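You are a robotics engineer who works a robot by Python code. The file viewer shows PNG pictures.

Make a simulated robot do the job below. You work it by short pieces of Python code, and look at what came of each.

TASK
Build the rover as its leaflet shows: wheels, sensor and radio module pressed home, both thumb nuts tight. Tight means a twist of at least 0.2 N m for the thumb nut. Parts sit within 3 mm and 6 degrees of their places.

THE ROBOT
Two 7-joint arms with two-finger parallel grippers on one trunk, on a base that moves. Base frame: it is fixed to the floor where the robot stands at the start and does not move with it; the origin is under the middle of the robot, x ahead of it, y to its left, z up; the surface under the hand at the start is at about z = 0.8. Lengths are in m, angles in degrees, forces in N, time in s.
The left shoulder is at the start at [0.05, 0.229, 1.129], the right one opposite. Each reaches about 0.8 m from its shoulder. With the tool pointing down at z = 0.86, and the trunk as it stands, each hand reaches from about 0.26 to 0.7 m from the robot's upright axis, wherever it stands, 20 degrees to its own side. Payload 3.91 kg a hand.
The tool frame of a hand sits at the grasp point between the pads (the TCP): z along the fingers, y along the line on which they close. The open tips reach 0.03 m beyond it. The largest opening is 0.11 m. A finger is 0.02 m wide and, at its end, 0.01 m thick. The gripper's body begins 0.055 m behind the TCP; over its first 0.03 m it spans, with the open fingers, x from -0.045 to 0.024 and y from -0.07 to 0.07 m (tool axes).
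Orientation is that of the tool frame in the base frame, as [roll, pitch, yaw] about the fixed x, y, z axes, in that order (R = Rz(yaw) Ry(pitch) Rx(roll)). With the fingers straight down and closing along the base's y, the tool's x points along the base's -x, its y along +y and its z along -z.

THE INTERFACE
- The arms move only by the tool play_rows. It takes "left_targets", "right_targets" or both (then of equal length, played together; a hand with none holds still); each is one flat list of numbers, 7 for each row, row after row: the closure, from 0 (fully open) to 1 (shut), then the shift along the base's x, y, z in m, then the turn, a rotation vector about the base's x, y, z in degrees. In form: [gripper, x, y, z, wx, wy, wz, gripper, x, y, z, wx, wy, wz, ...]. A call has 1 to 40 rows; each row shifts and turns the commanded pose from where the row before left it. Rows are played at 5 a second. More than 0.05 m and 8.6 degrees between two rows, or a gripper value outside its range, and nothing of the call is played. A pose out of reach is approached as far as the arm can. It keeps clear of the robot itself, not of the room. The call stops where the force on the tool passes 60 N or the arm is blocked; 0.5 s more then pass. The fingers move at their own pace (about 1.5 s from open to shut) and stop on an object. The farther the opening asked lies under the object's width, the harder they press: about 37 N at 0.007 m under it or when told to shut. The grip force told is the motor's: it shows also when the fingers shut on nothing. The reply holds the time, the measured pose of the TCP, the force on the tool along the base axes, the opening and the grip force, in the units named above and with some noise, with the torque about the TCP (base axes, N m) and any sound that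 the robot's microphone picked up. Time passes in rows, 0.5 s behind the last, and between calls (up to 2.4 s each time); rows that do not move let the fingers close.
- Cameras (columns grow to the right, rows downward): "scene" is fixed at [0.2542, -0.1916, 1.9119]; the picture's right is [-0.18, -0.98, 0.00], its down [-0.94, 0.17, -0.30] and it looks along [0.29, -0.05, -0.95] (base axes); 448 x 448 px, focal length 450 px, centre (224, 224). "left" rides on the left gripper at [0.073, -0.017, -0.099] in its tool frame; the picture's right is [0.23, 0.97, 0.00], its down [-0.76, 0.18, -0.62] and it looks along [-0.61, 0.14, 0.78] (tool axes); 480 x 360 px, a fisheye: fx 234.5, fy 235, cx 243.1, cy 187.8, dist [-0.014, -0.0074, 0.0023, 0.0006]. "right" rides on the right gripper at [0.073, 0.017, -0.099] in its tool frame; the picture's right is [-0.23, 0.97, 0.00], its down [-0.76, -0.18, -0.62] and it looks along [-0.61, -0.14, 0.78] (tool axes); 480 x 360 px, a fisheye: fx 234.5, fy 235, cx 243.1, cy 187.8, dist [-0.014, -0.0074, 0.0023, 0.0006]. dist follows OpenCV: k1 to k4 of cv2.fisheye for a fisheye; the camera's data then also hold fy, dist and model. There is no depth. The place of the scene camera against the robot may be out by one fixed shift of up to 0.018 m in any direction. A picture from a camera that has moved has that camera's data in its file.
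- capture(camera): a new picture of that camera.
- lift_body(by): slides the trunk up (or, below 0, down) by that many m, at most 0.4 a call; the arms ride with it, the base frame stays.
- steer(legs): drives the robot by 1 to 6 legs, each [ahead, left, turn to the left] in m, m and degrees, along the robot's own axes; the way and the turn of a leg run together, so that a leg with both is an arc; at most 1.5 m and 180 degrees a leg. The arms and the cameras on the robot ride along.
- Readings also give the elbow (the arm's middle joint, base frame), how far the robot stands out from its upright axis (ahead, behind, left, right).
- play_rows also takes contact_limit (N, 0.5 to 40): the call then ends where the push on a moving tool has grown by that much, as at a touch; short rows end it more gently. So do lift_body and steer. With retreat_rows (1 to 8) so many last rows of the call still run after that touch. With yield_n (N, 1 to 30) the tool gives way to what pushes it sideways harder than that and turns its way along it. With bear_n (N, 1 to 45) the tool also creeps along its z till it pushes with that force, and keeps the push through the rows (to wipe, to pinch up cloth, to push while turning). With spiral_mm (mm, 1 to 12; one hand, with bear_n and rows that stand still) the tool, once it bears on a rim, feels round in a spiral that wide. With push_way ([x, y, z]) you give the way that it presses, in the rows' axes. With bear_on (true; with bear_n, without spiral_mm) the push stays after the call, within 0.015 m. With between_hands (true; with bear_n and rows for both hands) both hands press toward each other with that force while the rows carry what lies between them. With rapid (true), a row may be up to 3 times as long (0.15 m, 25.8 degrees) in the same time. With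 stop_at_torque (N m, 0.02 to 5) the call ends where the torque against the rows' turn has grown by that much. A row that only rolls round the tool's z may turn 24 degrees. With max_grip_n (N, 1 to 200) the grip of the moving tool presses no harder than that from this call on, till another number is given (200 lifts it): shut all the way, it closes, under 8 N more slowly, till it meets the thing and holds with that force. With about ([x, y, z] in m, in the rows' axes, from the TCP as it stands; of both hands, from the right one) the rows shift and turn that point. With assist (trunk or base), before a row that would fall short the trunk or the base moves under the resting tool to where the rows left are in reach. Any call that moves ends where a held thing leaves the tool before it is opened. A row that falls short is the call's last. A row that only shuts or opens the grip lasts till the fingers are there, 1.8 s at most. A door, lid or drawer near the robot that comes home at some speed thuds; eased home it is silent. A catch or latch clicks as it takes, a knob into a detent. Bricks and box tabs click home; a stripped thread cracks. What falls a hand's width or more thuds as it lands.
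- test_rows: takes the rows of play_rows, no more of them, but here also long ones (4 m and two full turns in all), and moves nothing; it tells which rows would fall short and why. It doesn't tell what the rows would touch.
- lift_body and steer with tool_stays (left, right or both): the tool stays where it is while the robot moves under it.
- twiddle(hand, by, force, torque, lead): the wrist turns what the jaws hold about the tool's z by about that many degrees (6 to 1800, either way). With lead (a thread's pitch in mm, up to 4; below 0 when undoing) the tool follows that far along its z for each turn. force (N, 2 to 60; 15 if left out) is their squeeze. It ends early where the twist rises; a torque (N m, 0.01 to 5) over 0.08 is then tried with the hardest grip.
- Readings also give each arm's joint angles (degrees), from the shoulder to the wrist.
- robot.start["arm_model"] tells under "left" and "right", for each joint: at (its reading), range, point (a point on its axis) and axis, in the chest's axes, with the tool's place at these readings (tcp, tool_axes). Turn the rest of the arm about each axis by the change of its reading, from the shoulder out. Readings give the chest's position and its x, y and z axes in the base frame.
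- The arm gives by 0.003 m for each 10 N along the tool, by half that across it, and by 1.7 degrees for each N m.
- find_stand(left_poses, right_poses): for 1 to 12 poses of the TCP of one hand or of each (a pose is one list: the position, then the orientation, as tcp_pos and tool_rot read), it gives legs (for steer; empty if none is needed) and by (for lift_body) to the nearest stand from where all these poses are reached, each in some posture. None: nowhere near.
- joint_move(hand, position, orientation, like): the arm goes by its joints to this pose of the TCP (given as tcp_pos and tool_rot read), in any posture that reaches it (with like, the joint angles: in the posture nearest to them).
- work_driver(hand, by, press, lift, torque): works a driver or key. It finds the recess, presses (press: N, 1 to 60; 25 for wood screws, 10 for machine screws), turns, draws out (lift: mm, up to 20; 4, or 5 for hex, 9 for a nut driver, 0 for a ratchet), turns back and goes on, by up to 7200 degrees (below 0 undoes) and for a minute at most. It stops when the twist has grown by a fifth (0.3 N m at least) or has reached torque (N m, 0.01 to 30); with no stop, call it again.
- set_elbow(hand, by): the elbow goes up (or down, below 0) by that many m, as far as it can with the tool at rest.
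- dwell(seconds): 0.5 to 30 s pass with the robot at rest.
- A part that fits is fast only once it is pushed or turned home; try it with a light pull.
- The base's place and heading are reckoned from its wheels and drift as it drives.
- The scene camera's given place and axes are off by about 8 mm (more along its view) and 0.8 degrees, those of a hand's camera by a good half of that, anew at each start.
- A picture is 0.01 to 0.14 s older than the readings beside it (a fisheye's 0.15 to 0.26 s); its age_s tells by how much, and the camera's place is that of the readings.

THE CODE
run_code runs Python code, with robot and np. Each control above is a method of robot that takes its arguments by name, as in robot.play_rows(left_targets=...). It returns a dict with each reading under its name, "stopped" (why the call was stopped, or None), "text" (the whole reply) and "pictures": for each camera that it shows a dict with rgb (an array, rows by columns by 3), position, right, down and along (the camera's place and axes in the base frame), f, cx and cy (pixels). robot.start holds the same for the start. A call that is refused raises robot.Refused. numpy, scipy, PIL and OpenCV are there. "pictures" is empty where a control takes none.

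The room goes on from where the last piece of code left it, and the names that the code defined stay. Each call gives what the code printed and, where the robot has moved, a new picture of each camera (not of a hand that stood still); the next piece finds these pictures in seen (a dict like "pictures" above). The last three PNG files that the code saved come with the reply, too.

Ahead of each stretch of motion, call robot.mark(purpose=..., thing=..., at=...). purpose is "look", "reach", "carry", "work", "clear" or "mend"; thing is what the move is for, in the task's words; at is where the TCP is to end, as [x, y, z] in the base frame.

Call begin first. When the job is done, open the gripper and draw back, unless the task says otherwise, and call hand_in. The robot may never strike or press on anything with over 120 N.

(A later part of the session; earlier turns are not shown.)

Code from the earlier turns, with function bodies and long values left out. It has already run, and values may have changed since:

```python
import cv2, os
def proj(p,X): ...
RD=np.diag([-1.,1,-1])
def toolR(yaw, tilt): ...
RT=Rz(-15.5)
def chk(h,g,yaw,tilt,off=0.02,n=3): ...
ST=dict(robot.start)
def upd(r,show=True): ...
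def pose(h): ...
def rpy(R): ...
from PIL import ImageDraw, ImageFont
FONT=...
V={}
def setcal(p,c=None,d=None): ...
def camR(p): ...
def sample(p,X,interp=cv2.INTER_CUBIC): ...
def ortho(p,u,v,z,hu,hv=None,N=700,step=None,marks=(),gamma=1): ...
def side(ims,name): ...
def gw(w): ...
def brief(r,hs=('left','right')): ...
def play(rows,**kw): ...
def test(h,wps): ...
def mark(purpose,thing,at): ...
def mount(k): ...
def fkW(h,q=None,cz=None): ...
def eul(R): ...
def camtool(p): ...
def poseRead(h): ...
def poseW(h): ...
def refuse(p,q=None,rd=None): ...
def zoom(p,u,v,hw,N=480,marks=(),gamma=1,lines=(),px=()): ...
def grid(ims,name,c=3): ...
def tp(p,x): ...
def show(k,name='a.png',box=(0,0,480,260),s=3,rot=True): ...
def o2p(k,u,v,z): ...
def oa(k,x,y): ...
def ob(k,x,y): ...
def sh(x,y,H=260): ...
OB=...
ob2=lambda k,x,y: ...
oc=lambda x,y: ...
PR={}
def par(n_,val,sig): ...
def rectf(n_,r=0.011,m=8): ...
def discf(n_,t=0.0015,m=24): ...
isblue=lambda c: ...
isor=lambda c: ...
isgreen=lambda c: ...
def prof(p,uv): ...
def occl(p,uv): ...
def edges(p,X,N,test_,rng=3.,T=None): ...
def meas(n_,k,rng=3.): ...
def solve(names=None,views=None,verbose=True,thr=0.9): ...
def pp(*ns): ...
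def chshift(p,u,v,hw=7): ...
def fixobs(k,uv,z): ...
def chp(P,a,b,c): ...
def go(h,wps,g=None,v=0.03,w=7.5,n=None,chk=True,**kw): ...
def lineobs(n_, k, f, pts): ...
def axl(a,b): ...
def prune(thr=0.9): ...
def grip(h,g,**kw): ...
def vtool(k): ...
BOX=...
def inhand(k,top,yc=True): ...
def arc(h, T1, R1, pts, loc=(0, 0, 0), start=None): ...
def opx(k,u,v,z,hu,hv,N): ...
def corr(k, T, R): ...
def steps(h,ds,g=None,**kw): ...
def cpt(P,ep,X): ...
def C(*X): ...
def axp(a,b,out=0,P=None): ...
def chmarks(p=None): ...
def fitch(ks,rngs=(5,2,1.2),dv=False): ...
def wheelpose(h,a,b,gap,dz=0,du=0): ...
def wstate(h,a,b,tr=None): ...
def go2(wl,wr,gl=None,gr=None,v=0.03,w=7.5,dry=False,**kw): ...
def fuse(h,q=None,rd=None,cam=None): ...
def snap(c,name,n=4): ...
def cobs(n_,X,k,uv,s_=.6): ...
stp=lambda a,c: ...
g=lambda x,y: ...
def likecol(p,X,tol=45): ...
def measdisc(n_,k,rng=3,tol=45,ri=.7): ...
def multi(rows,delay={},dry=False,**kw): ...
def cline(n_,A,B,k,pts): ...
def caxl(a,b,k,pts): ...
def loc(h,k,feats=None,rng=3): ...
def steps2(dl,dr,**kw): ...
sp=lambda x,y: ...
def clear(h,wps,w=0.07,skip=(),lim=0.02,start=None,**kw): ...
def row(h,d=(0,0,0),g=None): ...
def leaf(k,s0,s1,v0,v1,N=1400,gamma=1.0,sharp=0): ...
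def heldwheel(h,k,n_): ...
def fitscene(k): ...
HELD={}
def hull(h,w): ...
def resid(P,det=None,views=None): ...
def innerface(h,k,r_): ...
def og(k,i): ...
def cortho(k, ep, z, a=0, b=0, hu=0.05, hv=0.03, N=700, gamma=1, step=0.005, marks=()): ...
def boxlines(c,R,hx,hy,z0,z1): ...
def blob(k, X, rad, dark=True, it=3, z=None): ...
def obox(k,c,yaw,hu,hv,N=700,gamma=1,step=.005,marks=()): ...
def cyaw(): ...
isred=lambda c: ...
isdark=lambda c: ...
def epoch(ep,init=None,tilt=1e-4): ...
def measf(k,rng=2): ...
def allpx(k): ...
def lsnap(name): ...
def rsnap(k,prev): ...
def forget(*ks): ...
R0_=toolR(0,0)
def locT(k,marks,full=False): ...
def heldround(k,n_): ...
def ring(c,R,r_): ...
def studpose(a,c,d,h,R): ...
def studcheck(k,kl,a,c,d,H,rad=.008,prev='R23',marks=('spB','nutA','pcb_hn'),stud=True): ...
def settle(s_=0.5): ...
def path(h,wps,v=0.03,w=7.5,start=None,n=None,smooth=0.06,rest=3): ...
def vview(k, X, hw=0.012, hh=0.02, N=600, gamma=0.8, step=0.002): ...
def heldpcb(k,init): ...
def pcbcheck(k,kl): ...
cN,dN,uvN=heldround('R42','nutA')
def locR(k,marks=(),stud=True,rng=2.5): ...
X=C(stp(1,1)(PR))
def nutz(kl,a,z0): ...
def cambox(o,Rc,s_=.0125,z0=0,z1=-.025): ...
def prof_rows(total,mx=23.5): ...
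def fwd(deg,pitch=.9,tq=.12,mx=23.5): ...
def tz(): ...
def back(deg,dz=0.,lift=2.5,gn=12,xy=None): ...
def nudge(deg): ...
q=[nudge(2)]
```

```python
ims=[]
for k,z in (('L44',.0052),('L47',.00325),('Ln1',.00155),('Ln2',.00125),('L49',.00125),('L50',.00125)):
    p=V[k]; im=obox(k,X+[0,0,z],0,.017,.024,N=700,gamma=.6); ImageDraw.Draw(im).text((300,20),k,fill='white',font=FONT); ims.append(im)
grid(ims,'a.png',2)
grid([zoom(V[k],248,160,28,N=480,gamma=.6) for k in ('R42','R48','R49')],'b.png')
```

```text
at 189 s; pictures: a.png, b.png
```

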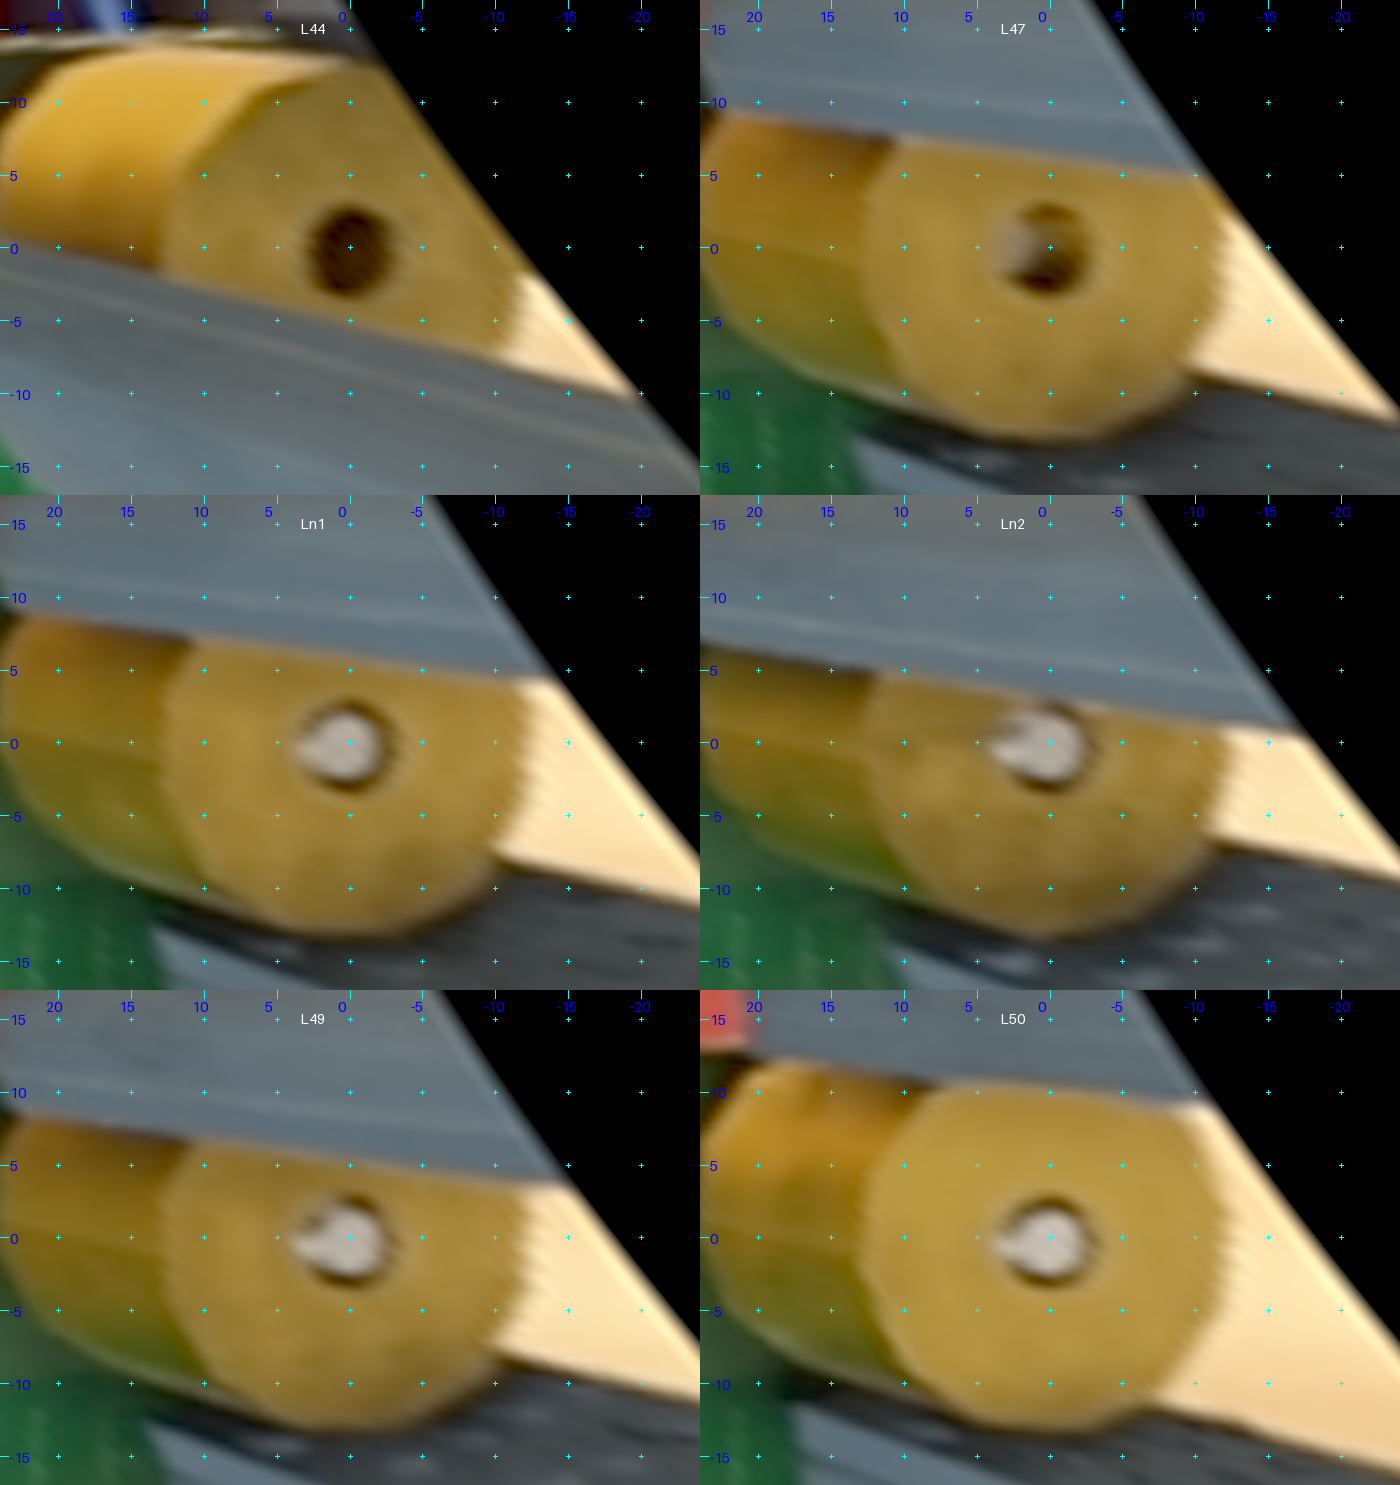

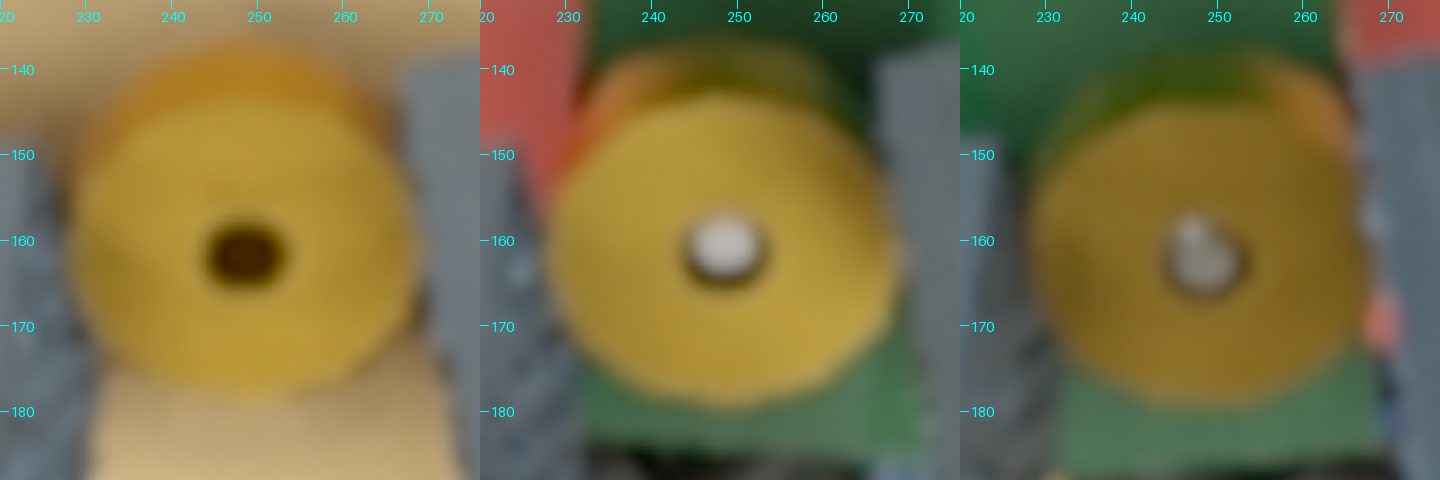

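```python
def nutphase(k,c,arcs,nsides=12):
    p=V[k]; A=[];Rr=[];Gp=[]
    for gi,(a0,a1,dz) in enumerate(arcs):
        for a in np.radians(np.arange(a0,a1,1.5)):
            r_=np.linspace(.0108,.0148,41); Q=c+[0,0,dz]+r_[:,None]*[np.cos(a),np.sin(a),0]; I=sample(p,Q[None])[0]; d=I[:3].mean(0)-I[-3:].mean(0)
            if np.linalg.norm(d)<18: continue
            A.append(a); Rr.append(10.8+.1*((I-I[-3:].mean(0))@d/(d@d)).sum()); Gp.append(gi)
    A=np.array(A); Gp=np.array(Gp); M=[np.cos(nsides*A),np.sin(nsides*A)]
    for gi in set(Gp): m=(Gp==gi)*1.; a=A-A[Gp==gi].mean(); M+=[m,m*a,m*a*a]
    x=np.linalg.lstsq(np.array(M).T,Rr,rcond=None)[0]; return round(np.degrees(np.arctan2(x[1],x[0]))/nsides%(360/nsides),1),round(np.hypot(*x[:2]),2),len(A)
for k,z,yw in (('L47',.00325,109.5),('Ln0',.0024,109.4),('Ln1',.00155,109.4),('Ln2',.00125,-56.3),('L48',.00125,-63.8),('L49',.00125,-66.1),('L50',.00125,-82.6)):
    c=X+[-.0002,0,z]; print(k,'hand',round(yw%30,1),'nut',nutphase(k,c,[(70,160,-.010)]),nutphase(k,c,[(65,130,0)]),nutphase(k,c,[(235,275,0)]))
```

```text
L47 hand 19.5 nut (np.float64(13.8), np.float64(0.13), 60) (np.float64(10.7), np.float64(0.12), 44) (np.float64(10.1), np.float64(1.35), 27)
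Ln0 hand 19.4 nut (np.float64(17.0), np.float64(0.06), 60) (np.float64(12.8), np.float64(0.13), 44) (np.float64(18.9), np.float64(0.42), 27)
Ln1 hand 19.4 nut (np.float64(10.0), np.float64(0.09), 60) (np.float64(11.7), np.float64(0.15), 44) (np.float64(14.3), np.float64(0.53), 27)
Ln2 hand 3.7 nut (np.float64(29.8), np.float64(0.23), 60) (np.float64(1.2), np.float64(0.23), 38) (np.float64(27.9), np.float64(1.0), 27)
L48 hand 26.2 nut (np.float64(25.6), np.float64(0.12), 60) (np.float64(28.1), np.float64(0.29), 39) (np.float64(19.3), np.float64(0.46), 27)
L49 hand 23.9 nut (np.float64(18.2), np.float64(0.1), 60) (np.float64(20.8), np.float64(0.13), 44) (np.float64(13.6), np.float64(0.46), 27)
L50 hand 7.4 nut (np.float64(11.7), np.float64(0.12), 60) (np.float64(7.4), np.float64(0.14), 44) (np.float64(9.8), np.float64(0.14), 27)
at 189 s; pictures: none, as the robot has not moved
```

```python
def relphase(k):
    p=V[k]; t,R=p['tool']; q=dict(p); setcal(q,None,np.zeros(6)); M=RD@R.T; q['position']=M@(q['position']-t)
    for x in ('right','down','along'): q[x]=M@q[x]
    V['tmp']=q; c=np.array([0,0,-.0232]); out=nutphase('tmp',c,[(-50,40,0)]),nutphase('tmp',c,[(130,230,0)]); V.pop('tmp'); return [(float(a),float(b)) for a,b,_ in out]
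for k in ('R42','R45','R46','R48','R49'): print(k,relphase(k))
for i in range(2):
    q=nudge(4); snap('right','Rt%d'%i,8); print(relphase('Rt%d'%i))
    if q>.33: break
grid([zoom(V[k],248,160,28,N=480,gamma=.6) for k in ['R49']+['Rt%d'%j for j in range(i+1)]],'b.png')
```

```text
R42 [(15.1, 0.04), (21.7, 0.12)]
R45 [(24.0, 0.29), (20.8, 0.08)]
R46 [(17.3, 0.2), (21.4, 0.11)]
R48 [(18.5, 0.14), (19.5, 0.11)]
R49 [(1.5, 0.08), (0.2, 0.01)]
yaw -86.72 tz 0.07 open 0.0246 F [-0.4  0.5 -0.7] left tz -0.06 F [ 0.4 -1.   0.5] [] None
[(2.9, 0.09), (7.9, 0.07)]
yaw -90.83 tz -0.04 open 0.0244 F [-1.5  0.1  2.5] left tz 0.0 F [ 2.1 -0.1 -0.7] [] None
[(10.2, 0.11), (12.3, 0.19)]
at 191 s; pictures: scene, right, b.png
```

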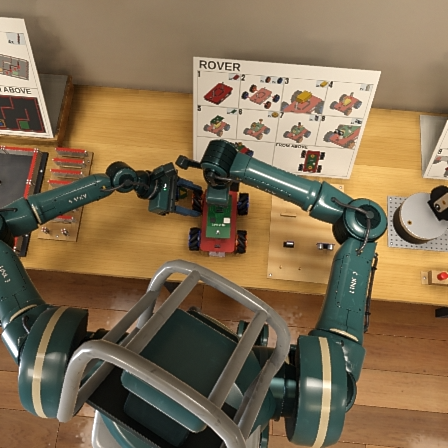

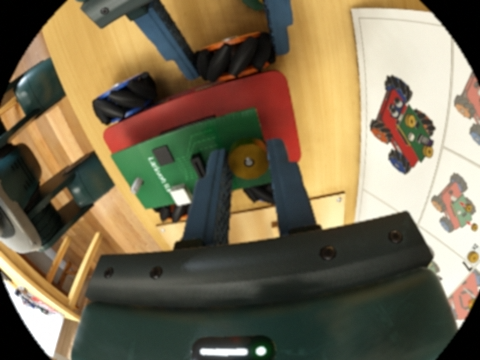

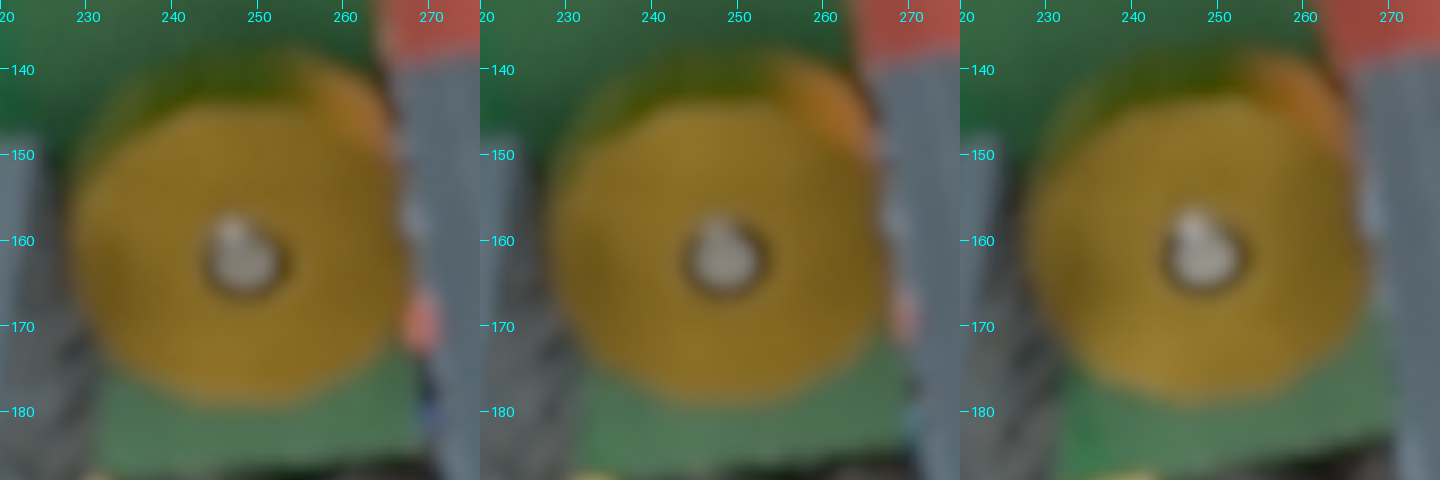

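```python
for i,d in enumerate((6,3,2,2)):
    q=nudge(d); snap('right','Rt%d'%i,8); lsnap('Lt'); c=X+[-.0002,0,.00125]
    print('   ',relphase('Rt%d'%i),nutphase('Lt',c,[(70,160,-.010)])[0],nutphase('Lt',c,[(45,130,0)])[0],nutphase('Lt',c,[(220,310,0)])[0])
    if q>.3: break
```

```text
yaw -96.44 tz 0.24 open 0.0243 F [-0.2 -0.8  0.3] left tz -0.02 F [ 1.4 -0.1  0.1] [] None
    [(13.4, 0.09), (13.4, 0.25)] 12.3 11.2 1.6
yaw -99.35 tz 0.37 open 0.0243 F [-0.5  0.1  0.9] left tz -0.08 F [ 0.3 -1.3  0.2] [] None
    [(16.6, 0.17), (17.5, 0.24)] 11.4 9.2 1.7
at 192 s; pictures: scene, right
```

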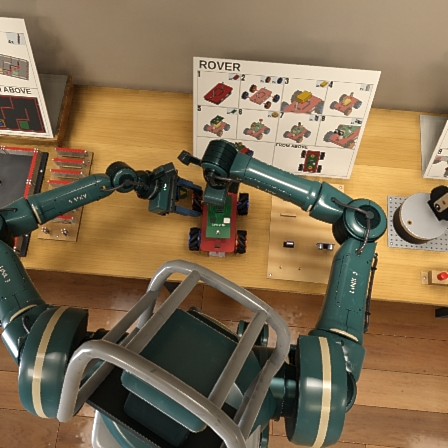

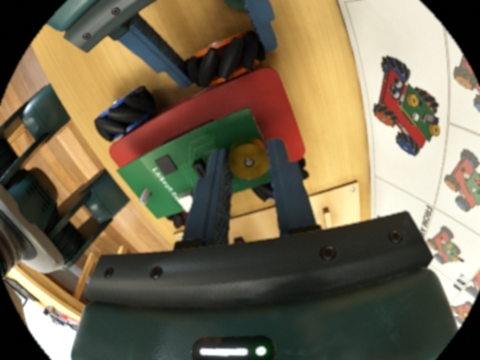

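```python
print(poseW('right'), poseW('left'))
print(HELD.keys(), BOX if isinstance(BOX,dict) else len(BOX))
```

```text
(array([ 0.6598, -0.0854,  0.9229]), array([[ 0.1624,  0.9867, -0.0027],
       [ 0.9867, -0.1625, -0.0059],
       [-0.0063, -0.0017, -1.    ]])) (array([ 0.6637, -0.0061,  0.853 ]), array([[ 0.0235, -0.9994,  0.0269],
       [-0.6419, -0.0357, -0.7659],
       [ 0.7664,  0.0008, -0.6424]]))
dict_keys(['right']) {'table': (0.473, 1.02, -1.2, 1.2, 0.75, 0.8), 'chassis': (0.531, 0.698, -0.133, -0.042, 0.8, 0.862), 'studN': (0.567, 0.574, -0.093, -0.085, 0.85, 0.9), 'studF': (0.655, 0.663, -0.089, -0.081, 0.85, 0.9), 'toy': (0.664, 0.718, 0.027, 0.055, 0.8, 0.823), 'rack': (0.536, 0.778, 0.278, 0.39, 0.8, 0.85), 'maze': (0.5, 0.8, 0.4, 0.9, 0.8, 0.86), 'mazeleaf': (0.8, 1.02, 0.375, 0.9, 0.8, 1.2), 'wall': (1, 1.1, -2, 2, 0, 2), 'radio': (0.57, 0.585, -0.28, -0.255, 0.8, 0.845), 'sensor': (0.57, 0.595, -0.385, -0.335, 0.8, 0.85), 'nutB': (0.511, 0.538, -0.405, -0.378, 0.8, 0.82), 'toyarm': (0.645, 0.695, -0.66, -0.53, 0.8, 0.866), 'toyarm2': (0.63, 0.72, -0.68, -0.57, 0.8, 1.3), 'wnl': (0.532, 0.594, -0.045, -0.016, 0.8, 0.87), 'leaf0': (0.78, 1, -0.424, 0.001, 0.8, 0.8098000000000001), 'leaf1': (0.7899, 1, -0.424, 0.001, 0.8, 0.8294), 'leaf2': (0.7998000000000001, 1, -0.424, 0.001, 0.8, 0.8490000000000001), 'leaf3': (0.8097000000000001, 1, -0.424, 0.001, 0.8, 0.8686), 'leaf4': (0.8196, 1, -0.424, 0.001, 0.8, 0.8882000000000001), 'leaf5': (0.8295, 1, -0.424, 0.001, 0.8, 0.9078), 'leaf6': (0.8394, 1, -0.424, 0.001, 0.8, 0.9274), 'leaf7': (0.8493, 1, -0.424, 0.001, 0.8, 0.9470000000000001), 'leaf8': (0.8592000000000001, 1, -0.424, 0.001, 0.8, 0.9666), 'leaf9': (0.8691, 1, -0.424, 0.001, 0.8, 0.9862000000000001), 'leaf10': (0.879, 1, -0.424, 0.001, 0.8, 1.0058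), 'leaf11': (0.8889, 1, -0.424, 0.001, 0.8, 1.0254), 'leaf12': (0.8988, 1, -0.424, 0.001, 0.8, 1.045), 'leaf13': (0.9087000000000001, 1, -0.424, 0.001, 0.8, 1.0646), 'wnr': (0.536, 0.598, -0.162, -0.133, 0.8, 0.87), 'mazebox': (0.8, 1, 0.358, 0.9, 0.8, 0.87), 'leafR': (0.8, 1, -1, -0.615, 0.8, 1.1), 'toyarmb': (0.625, 0.715, -0.66, -0.54, 0.8, 0.866), 'toyarmc': (0.61, 0.732, -0.66, -0.558, 0.8, 0.866), 'toyb': (0.672, 0.712, 0.003, 0.03, 0.8, 0.809), 'wfr': (0.637, 0.7, -0.158, -0.128, 0.8, 0.87), 'wfl': (0.634, 0.696, -0.043, -0.014, 0.8, 0.87), 'lcam': (0.655, 0.705, 0.0, 0.06, 0.95, 1.02), 'lbody': (0.59, 0.735, 0.015, 0.2, 0.85, 0.95), 'lwrist': (0.6, 0.73, 0.07, 0.25, 0.9, 1.05), 'bat': (0.585, 0.647, -0.106, -0.068, 0.85, 0.874), 'spF': (0.651, 0.668, -0.094, -0.077, 0.85, 0.884), 'spN': (0.563, 0.58, -0.097, -0.08, 0.85, 0.884), 'pcb': (0.558, 0.674, -0.118, -0.055, 0.88, 0.886), 'rsock': (0.622, 0.633, -0.098, -0.075, 0.88, 0.893), 'conn': (0.595, 0.612, -0.115, -0.098, 0.88, 0.892)}
at 192 s; pictures: none, as the robot has not moved
```

```python
for k in V:
    if k.startswith('R') and 'tool' in V[k]: print(k, V[k]['tool'][0].round(3), eul(V[k]['tool'][1]))
```

```text
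R1 [ 0.584 -0.352  1.069] [-15.66  10.06   0.09]
R2 [ 0.584 -0.352  1.07 ] [-15.65  10.07   0.06]
R3 [ 0.601 -0.13   0.999] [20.26  9.95 -0.07]
R4 [0.537 0.154 0.843] [54.54 45.07  0.36]
R5 [0.537 0.154 0.831] [55.01 45.05  0.35]
R6 [0.538 0.154 0.831] [55.01 45.05  0.32]
R7 [ 0.569 -0.21   0.855] [-87.18 -44.68  -0.08]
R8 [ 0.569 -0.187  0.854] [-87.64 -45.19  -0.04]
R9 [ 0.569 -0.172  0.855] [-87.77 -44.99  -0.13]
R10 [ 0.57  -0.168  0.855] [-87.91 -44.6   -0.12]
R11 [ 0.568 -0.163  0.855] [-87.73 -44.68   0.01]
R12 [ 0.569 -0.163  0.855] [-87.83 -45.08   0.07]
R13 [ 0.798 -0.328  0.984] [-5.07 37.59 -0.04]
R14 [ 0.8   -0.503  0.852] [-26.32  38.19  -0.71]
R15 [ 0.8   -0.501  0.834] [-27.29  38.06   0.65]
R16 [ 0.669 -0.193  0.855] [-88.39 -51.78  -0.12]
R17 [ 0.67  -0.178  0.853] [-87.87 -52.27  -0.14]
R18 [ 0.669 -0.163  0.854] [-88.06 -52.07  -0.26]
R19 [ 0.669 -0.164  0.853] [-88.5  -52.31  -0.24]
R20 [ 0.666 -0.352  0.893] [-89.56   0.07   0.06]
R21 [ 0.666 -0.36   0.844] [-91.41   0.04  -0.  ]
R22 [ 0.666 -0.36   0.845] [-91.37   0.04   0.02]
R23 [ 0.628 -0.087  0.906] [ 2.33  0.23 -0.22]
R24 [ 0.629 -0.085  0.899] [ 2.22 -0.18  0.25]
R25 [ 0.627 -0.086  0.898] [ 2.2  -0.19  0.03]
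R26 [ 0.628 -0.086  0.892] [ 2.2  -0.03  0.12]
R27 [ 0.627 -0.329  0.873] [0.2  0.01 0.34]
R28 [ 0.626 -0.33   0.853] [-0.34  0.04 -0.15]
R29 [ 0.66  -0.086  0.95 ] [ 0.1  -0.1  -0.32]
R30 [ 0.66  -0.084  0.947] [ 0.14 -0.13 -0.3 ]
R31 [ 0.66  -0.083  0.947] [ 0.14 -0.12 -0.27]
R32 [ 0.66  -0.085  0.901] [ 0.08 -0.06 -0.29]
R33 [ 0.532 -0.308  0.873] [0.12 0.12 0.32]
R34 [ 0.531 -0.309  0.855] [ 0.08 -0.22 -0.2 ]
R35 [ 0.572 -0.088  0.949] [ 0.05 -0.2   0.22]
R36 [ 0.57  -0.089  0.904] [0.01 0.1  0.27]
R37 [ 0.684 -0.262  0.869] [ 0.22 -0.08 -0.08]
R38 [ 0.684 -0.263  0.844] [ 0.21 -0.12 -0.1 ]
R39 [ 0.616 -0.087  0.927] [2.26 0.29 0.02]
R40 [ 0.616 -0.087  0.91 ] [ 2.32 -0.1  -0.05]
R41 [ 0.712 -0.337  0.864] [-0.16 -0.08  0.03]
R42 [ 0.712 -0.336  0.843] [ 0.37 -0.1  -0.05]
R43 [ 0.659 -0.084  0.937] [39.95  0.3   0.22]
R44 [ 0.66  -0.085  0.928] [39.9   0.32  0.14]
R45 [ 0.659 -0.086  0.927] [39.91  0.28  0.15]
R46 [ 0.66  -0.085  0.927] [-40.37   0.36   0.17]
R47 [ 0.66  -0.085  0.926] [139.68  -0.04   0.13]
R48 [ 0.66  -0.085  0.925] [109.5   -0.09  -0.04]
R49 [ 0.66  -0.085  0.923] [-82.6    0.34  -0.04]
Rt0 [ 0.66  -0.085  0.923] [-96.45   0.27  -0.08]
Rt1 [ 0.66  -0.085  0.923] [-99.27   0.31  -0.09]
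at 192 s; pictures: none, as the robot has not moved
```

```python
HELD.pop('right',None)
t,R=poseW('right')
BOX['nutA']=(0.646,0.674,-0.099,-0.071,0.886,0.901)
TB=np.r_[PR['p_nutB'][:2],0.864]
up=t+[0,0,.022]
wps=arc('right',TB,R0_,[(.08,.05,.955),(.45,.5,.95),(.85,.95,.915),(1,1,.885)],start=(up,R))
clear('right',wps,.038,start=(up,R),lim=.02)
r2=path('right',wps,start=(up,R)); print(len(r2))
print(robot.test_rows(right_targets=np.r_[[row('right',(0,0,22))],r2].ravel().tolist())['text'])
```

```text
clearance right {('finger', 'nutA'): (0.015, 0.02), ('cam', 'lcam'): (0.0104, 0.02), ('finger', 'nutB'): (0.0149, 0.95)}
21
every row is in reach
at 192 s; pictures: scene
```

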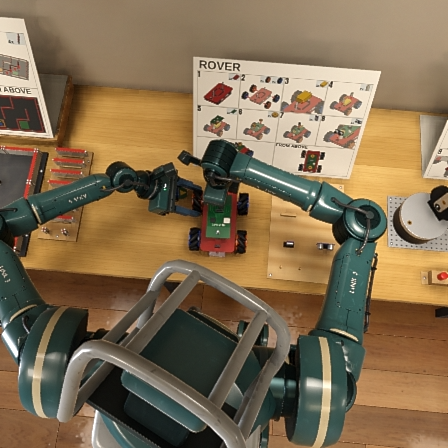

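```python
mark('clear','thumb nut',up)
play({'right':[row('right',g=gw(.032)),row('right',(0,0,7),g=gw(.032)),row('right',(0,0,15),g=gw(.032))]})
mark('reach','thumb nut',np.r_[TB[:2],.842])
t,R=poseW('right')
wps=arc('right',TB,R0_,[(.08,.05,.955),(.45,.5,.95),(.85,.95,.915),(1,1,.885)])
rows=path('right',wps); rows[:5,0]=gw(.032); rows[5:,0]=gw(.038)
play({'right':rows})
snap('right','R50'); 
for n_ in ('tr_nr',): OB[n_]['R50']=blob('R50',PR['p_'+n_],.006,False)
print(locT('R50',['nutB']))
lsnap('L50')
grid([zoom(V['R50'],240,140,130,N=700,marks=[PR['p_'+n] for n in ('nutB','tr_nr','rad_l','rad_r','sen_l','sen_r')],gamma=.7),zoom(V['L50'],*proj(V['L50'],C(.02,0,.03)),70,N=700,gamma=.7)],'a.png')
```

```text
t 193.7 stopped: None
  > right joints allow a turn about the tool's z of: [180.0, -160.0]
  right [ 0.6595 -0.0852  0.9453] yaw/tilt/roll [-100.     0.3   -0.1] F [ 0.3  0.6 -0.1] T [-0.02 -0.01 -0.03] open 0.0326 0.0 q [84.9, 15.6, -82.5, 90.2, -94.9, 96.4, -6.4] cz 1.1289
t 198.1 stopped: None
  > left_mean force: [-0.4, -0.03, -0.09]
  > right_mean force: [0.11, 0.39, -0.4]
  > right joints allow a turn about the tool's z of: [300.0, -40.0]
  right [ 0.525  -0.3905  0.8627] yaw/tilt/roll [-0.1 -0.   0.4] F [ 1.   0.6 -0.1] T [-0.02 -0.01  0.04] open 0.0383 0.1 q [69.4, 80.8, -84.8, 129.5, -102.0, 80.2, -130.7] cz 1.1289
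rms 0.53 n 4
{}
rms 0.53 n 4
{}
dv_R50 [-0.3  0.5  0.2 -0.2 -0.1 -0.1] +- [0.3 0.3 0.8 1.2 1.2 1.2]
(array([ 0.5255, -0.3906,  0.8629]), array([[-1.    ,  0.0019, -0.0001],
       [ 0.0019,  1.    ,  0.0069],
       [ 0.0001,  0.0069, -1.    ]]))
at 198 s; pictures: scene, right, a.png
```

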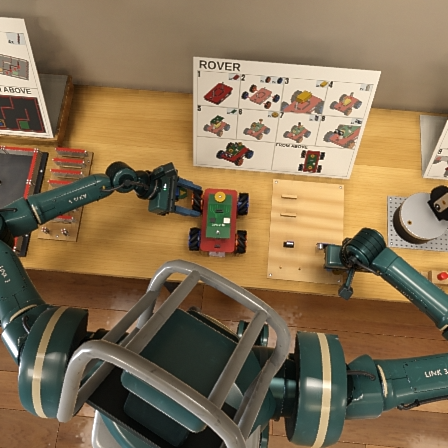

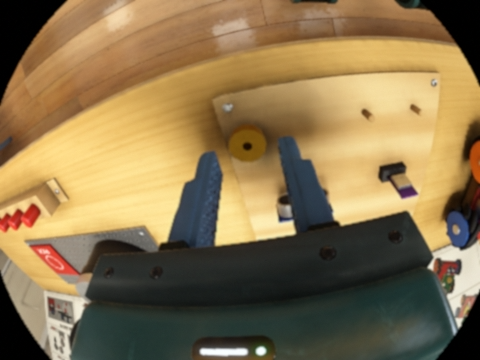

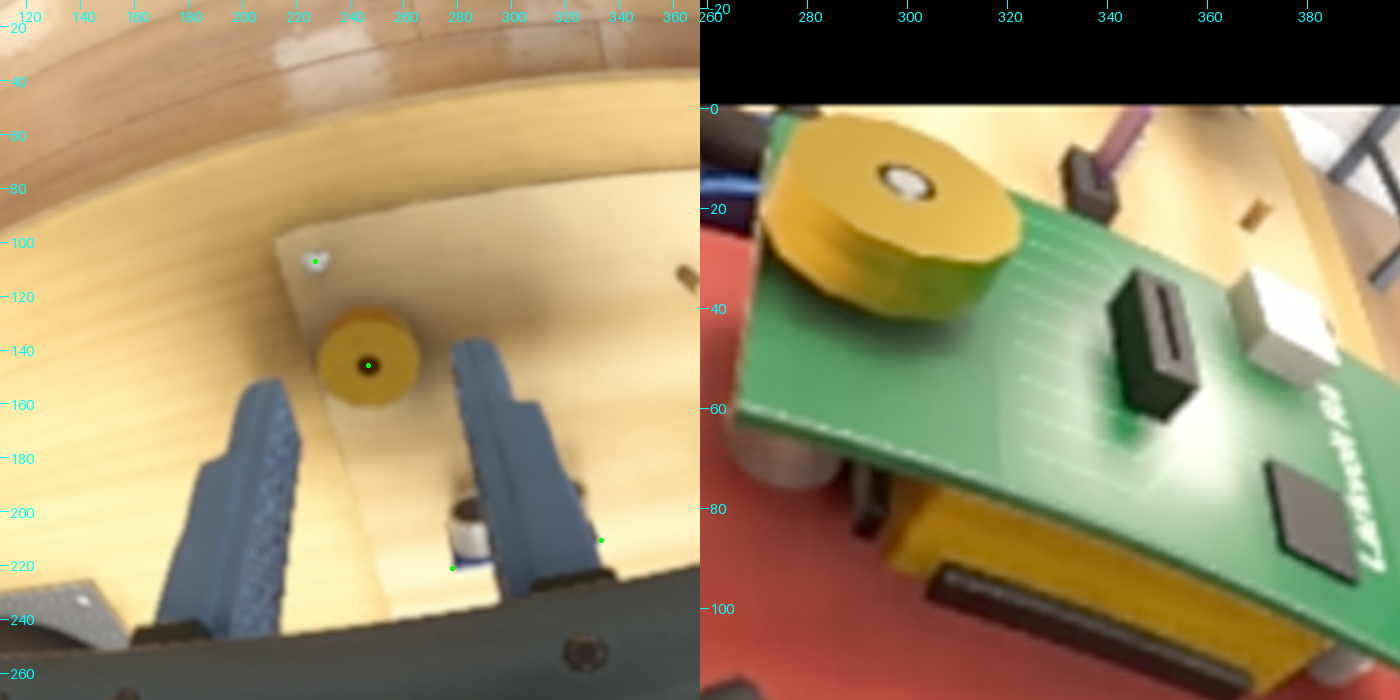

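```python
print(nutphase('R50',PR['p_nutB'],[(-80,80,0)]),nutphase('R50',PR['p_nutB'],[(-80,0,0)]),nutphase('R50',PR['p_nutB'],[(0,80,0)]),nutphase('R50',PR['p_nutB'],[(110,250,-.012)]))
print(nutphase('R42',PR['p_nutA'],[(-50,40,0)]))
grid([ortho(V['R50'],*PR['p_nutB'],.02,N=600,step=.005),ortho(V['R33'],*PR['p_nutB'],.02,N=600,step=.005)],'a.png')
```

```text
(np.float64(28.8), np.float64(0.08), 107) (np.float64(0.2), np.float64(0.09), 54) (np.float64(26.5), np.float64(0.1), 54) (np.float64(10.6), np.float64(0.09), 94)
(np.float64(20.8), np.float64(0.04), 60)
at 198 s; pictures: a.png
```

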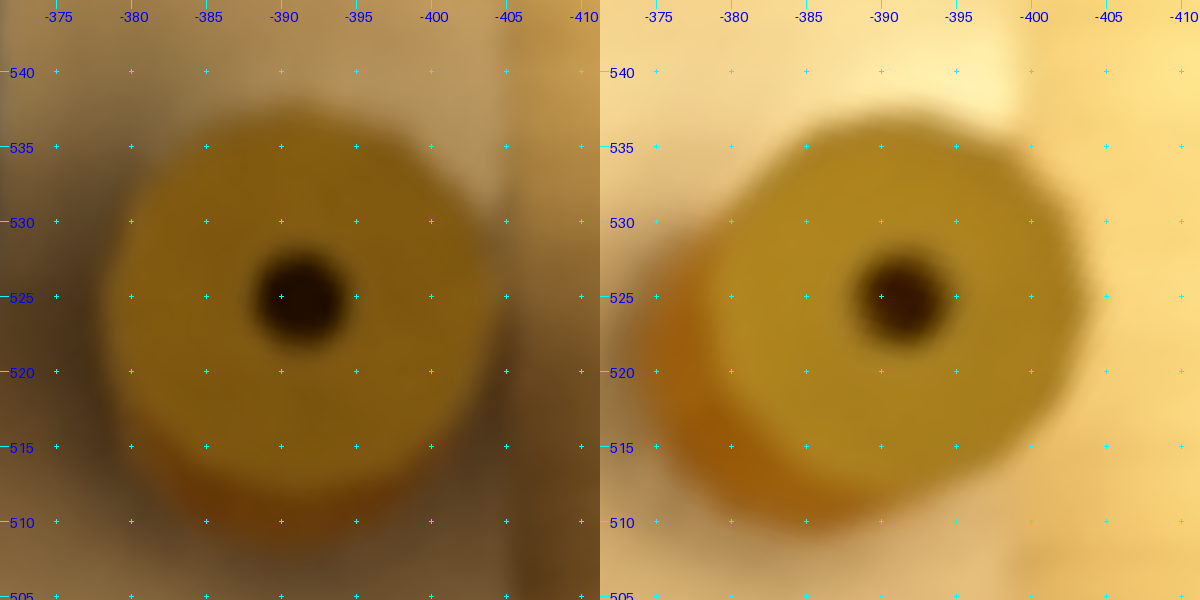

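```python
T,Rg=corr('R50',np.r_[PR['p_nutB'][:2],0.8425],toolR(14,0))
rows=path('right',[(T,Rg)],n=5,rest=1); rows[:,0]=gw(.038)
play({'right':np.r_[rows,[row('right',g=1)]*2]},max_grip_n=25)
rsnap('R51','R50'); OB['tr_nr']['R51']=blob('R51',PR['p_tr_nr'],.006,False); OB['tr_nl']['R51']=blob('R51',PR['p_tr_nl'],.006,False); solve(['dv_R51'],['R51'])
cB,dB,uv=heldround('R51','nutB'); print(vtool('R51'),cN,dN)
grid([zoom(V['R51'],240,140,100,N=700,marks=[PR['p_'+n] for n in ('nutB','tr_nr')],gamma=.7)],'a.png')
```

```text
t 200.4 stopped: None
  > left_mean force: [0.11, 0.41, 0.07]
  > right_mean force: [0.08, -0.09, 0.11]
  > right joints allow a turn about the tool's z of: [310.0, -20.0]
  right [ 0.5244 -0.3921  0.8425] yaw/tilt/roll [14.1 -0.2 -0.1] F [ 0.5  0.1 -0.1] T [-0.02  0.05  0.02] open 0.0242 22.2 q [67.0, 79.9, -86.4, 128.3, -105.2, 77.9, -144.6] cz 1.1289
rms 0.95 n 4
{('tr_nl', 'R51'): array([-1.2, -0.4])}
moved [ 0.0002 -0.0011  0.    ] in hand [ 0.0005 -0.0001  0.0224]
(array([ 0.5255, -0.3921,  0.8421]), array([[-0.9699, -0.2434, -0.002 ],
       [-0.2434,  0.9699, -0.0026],
       [ 0.0025, -0.002 , -1.    ]])) [0.0001 0.     0.0233] [-0.0017  0.      1.    ]
at 200 s; pictures: scene, right, a.png
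```

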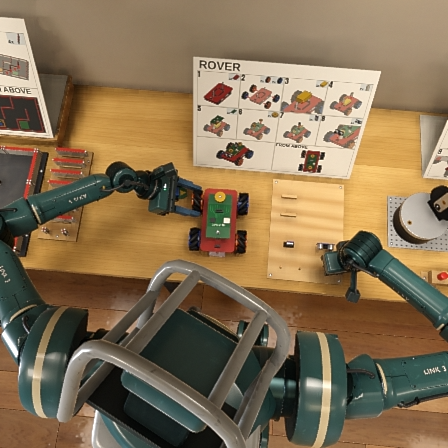

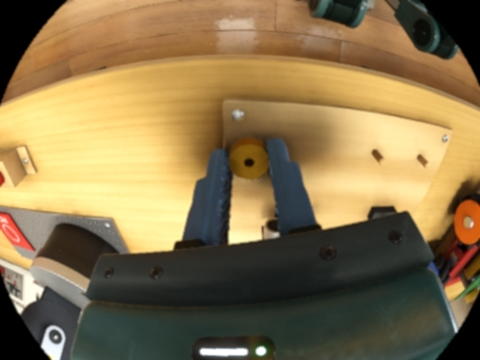

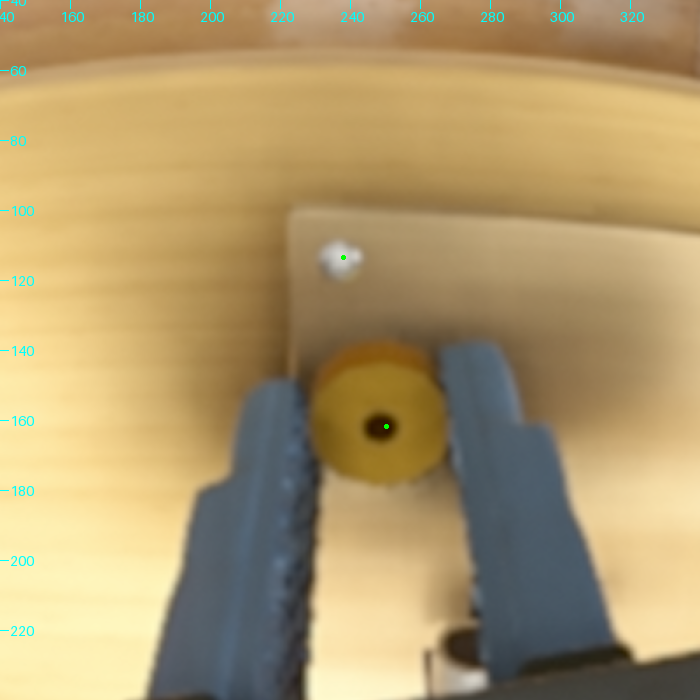

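```python
HELD['right']=np.vstack([ring(np.array([0,0,z]),np.eye(3),.013) for z in (.0225,.036)])
BOX.pop('nutB',None)
cB=np.array([.0003,-.0001,.0227]); dB=np.array([0.001,-0.001,1.])
Rn=toolR(40,0); TN=studpose(-1,cB,dB*.013,PR['stud'][1]+.001,Rn); print(TN,C(stp(-1,1)(PR)))
wps=arc('right',TN,Rn,[(0,0,.865),(.2,.15,.915),(.7,.75,.955),(.98,1,.95)])
clear('right',wps,.025,lim=.02)
rows=path('right',wps); print(len(rows)); print(robot.test_rows(right_targets=rows.ravel().tolist())['text'])
print(robot.test_rows(right_targets=np.r_[rows,[row('right',(0,0,0,0,0,15))]].ravel().tolist())['text'])
```

```text
[ 0.5718 -0.0881  0.9351] [ 0.5716 -0.0884  0.8984]
clearance right {('finger', 'table'): (0.0148, 0.02), ('held', 'table'): (0.0088, 0.02), ('held', 'studN'): (0.0063, 1.0), ('finger', 'studN'): (0.0088, 0.94), ('held', 'conn'): (0.0142, 1.0), ('finger', 'conn'): (0.0131, 0.94), ('held', 'spN'): (0.0152, 1.0), ('held', 'pcb'): (0.0131, 0.94), ('finger', 'pcb'): (0.0191, 0.94)}
18
every row is in reach
every row is in reach
at 200 s; pictures: scene
```

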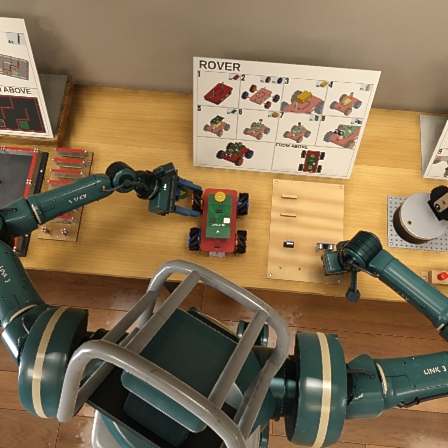

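```python
TN=studpose(-1,cB,dB*.013,PR['stud'][1]+.003,Rn)
mark('carry','thumb nut',TN-[0,0,.01])
wps=arc('right',TN,Rn,[(0,0,.865),(.2,.15,.915),(.7,.75,.955),(.98,1,.951)])
go('right',wps)
e,tv=studcheck('R52','L52',-1,cB,dB,.013,rad=.013,prev='R45',marks=())
XN=C(stp(-1,1)(PR))
grid([vview('R52',XN+[0,0,.004],.018,.018),vview('L52',XN+[0,0,.004],.018,.018)],'b.png')
```

```text
t 204.1 stopped: None
  > left_mean force: [0.44, 0.53, 0.08]
  > right_mean force: [0.11, 0.08, 0.05]
  > right joints allow a turn about the tool's z of: [300.0, -40.0]
  right [ 0.5713 -0.0868  0.9371] yaw/tilt/roll [40.   0.2 -0. ] F [ 0.8  0.2 -0.5] T [0.02 0.01 0.03] open 0.0242 21.8 q [84.4, 19.6, -84.3, 110.5, -93.8, 95.3, -130.0] cz 1.1279
rms 0.83 n 50
{('c_e', 'R52'): 0.69}
rms 0.75 n 47
{}
dv_R52 [-0.3 -0.6  0.5  0.2  0.  -0.3] +- [0.3 0.4 0.6 1.2 1.2 1.2]
bottom - stud top [-0.5  1.2  2.3] [40.04  0.14  0.02]
at 204 s; pictures: scene, right, a.png, b.png
```

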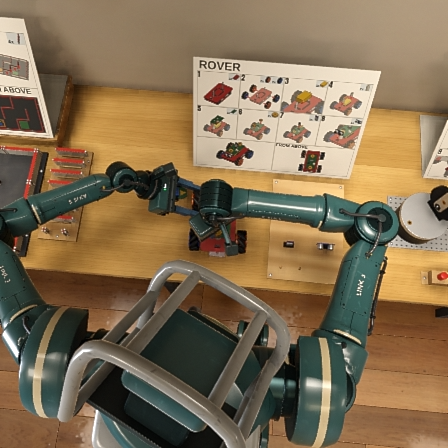

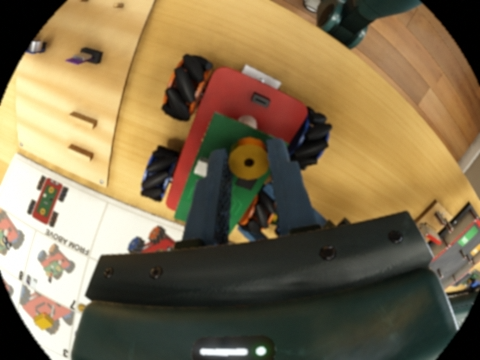

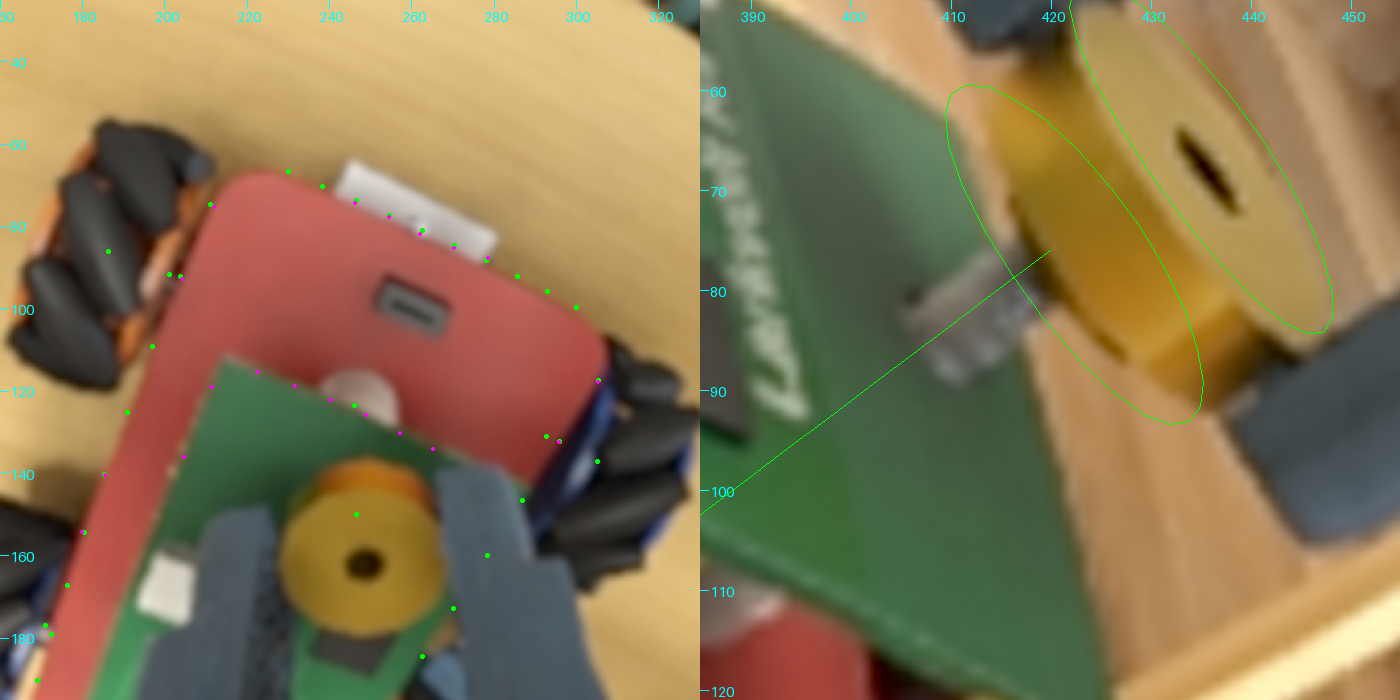

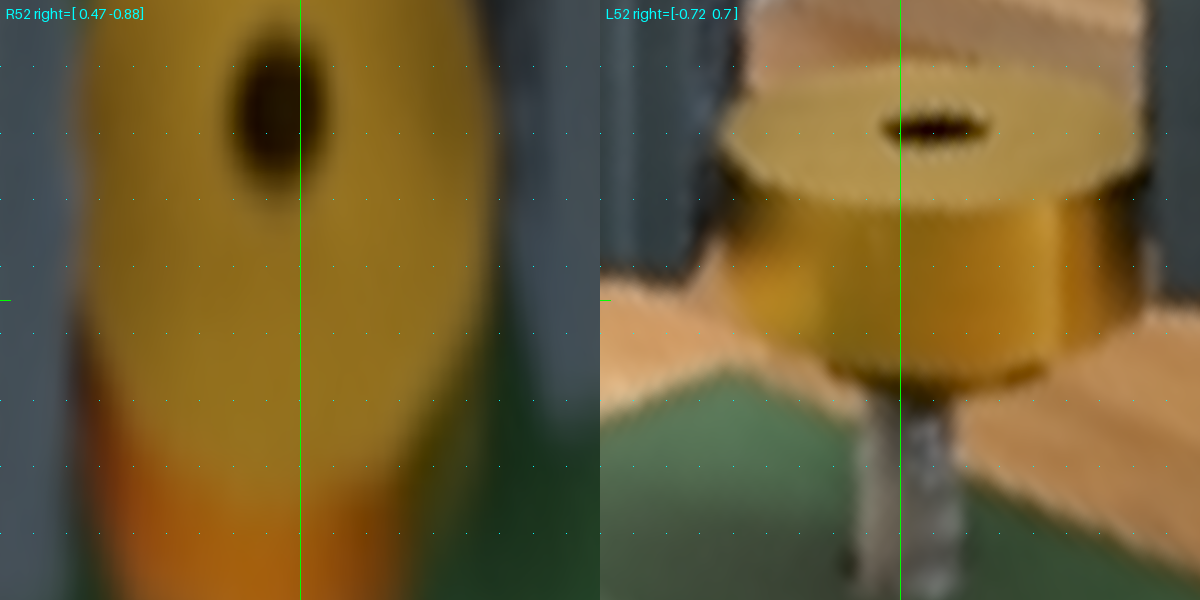

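```python
steps('right',[(.65,-1.25,-.8),(0,0,0)])
e,tv=studcheck('R53','L53',-1,cB,dB,.013,rad=.013,prev='R52',marks=())
grid([vview('R53',XN+[0,0,.004],.018,.018),vview('L53',XN+[0,0,.004],.018,.018)],'b.png')
```

```text
t 204.6 stopped: None
  > right joints allow a turn about the tool's z of: [300.0, -40.0]
  right [ 0.5723 -0.0887  0.9378] yaw/tilt/roll [40.   0.1 -0. ] F [ 0.4 -0.2 -0.5] T [-0.01  0.02  0.01] open 0.0242 22.0 q [84.4, 19.9, -84.3, 110.5, -93.8, 95.3, -130.3] cz 1.1279
rms 1.06 n 48
{('c_e', 'R53'): 1.23}
rms 0.71 n 45
{}
dv_R53 [ 0.7 -0.6  0.5  0.3  0.5 -0.2] +- [0.3 0.4 0.6 1.2 1.2 1.2]
bottom - stud top [0.1 0.1 2.4] [40.05  0.11  0.01]
at 205 s; pictures: scene, a.png, b.png
```

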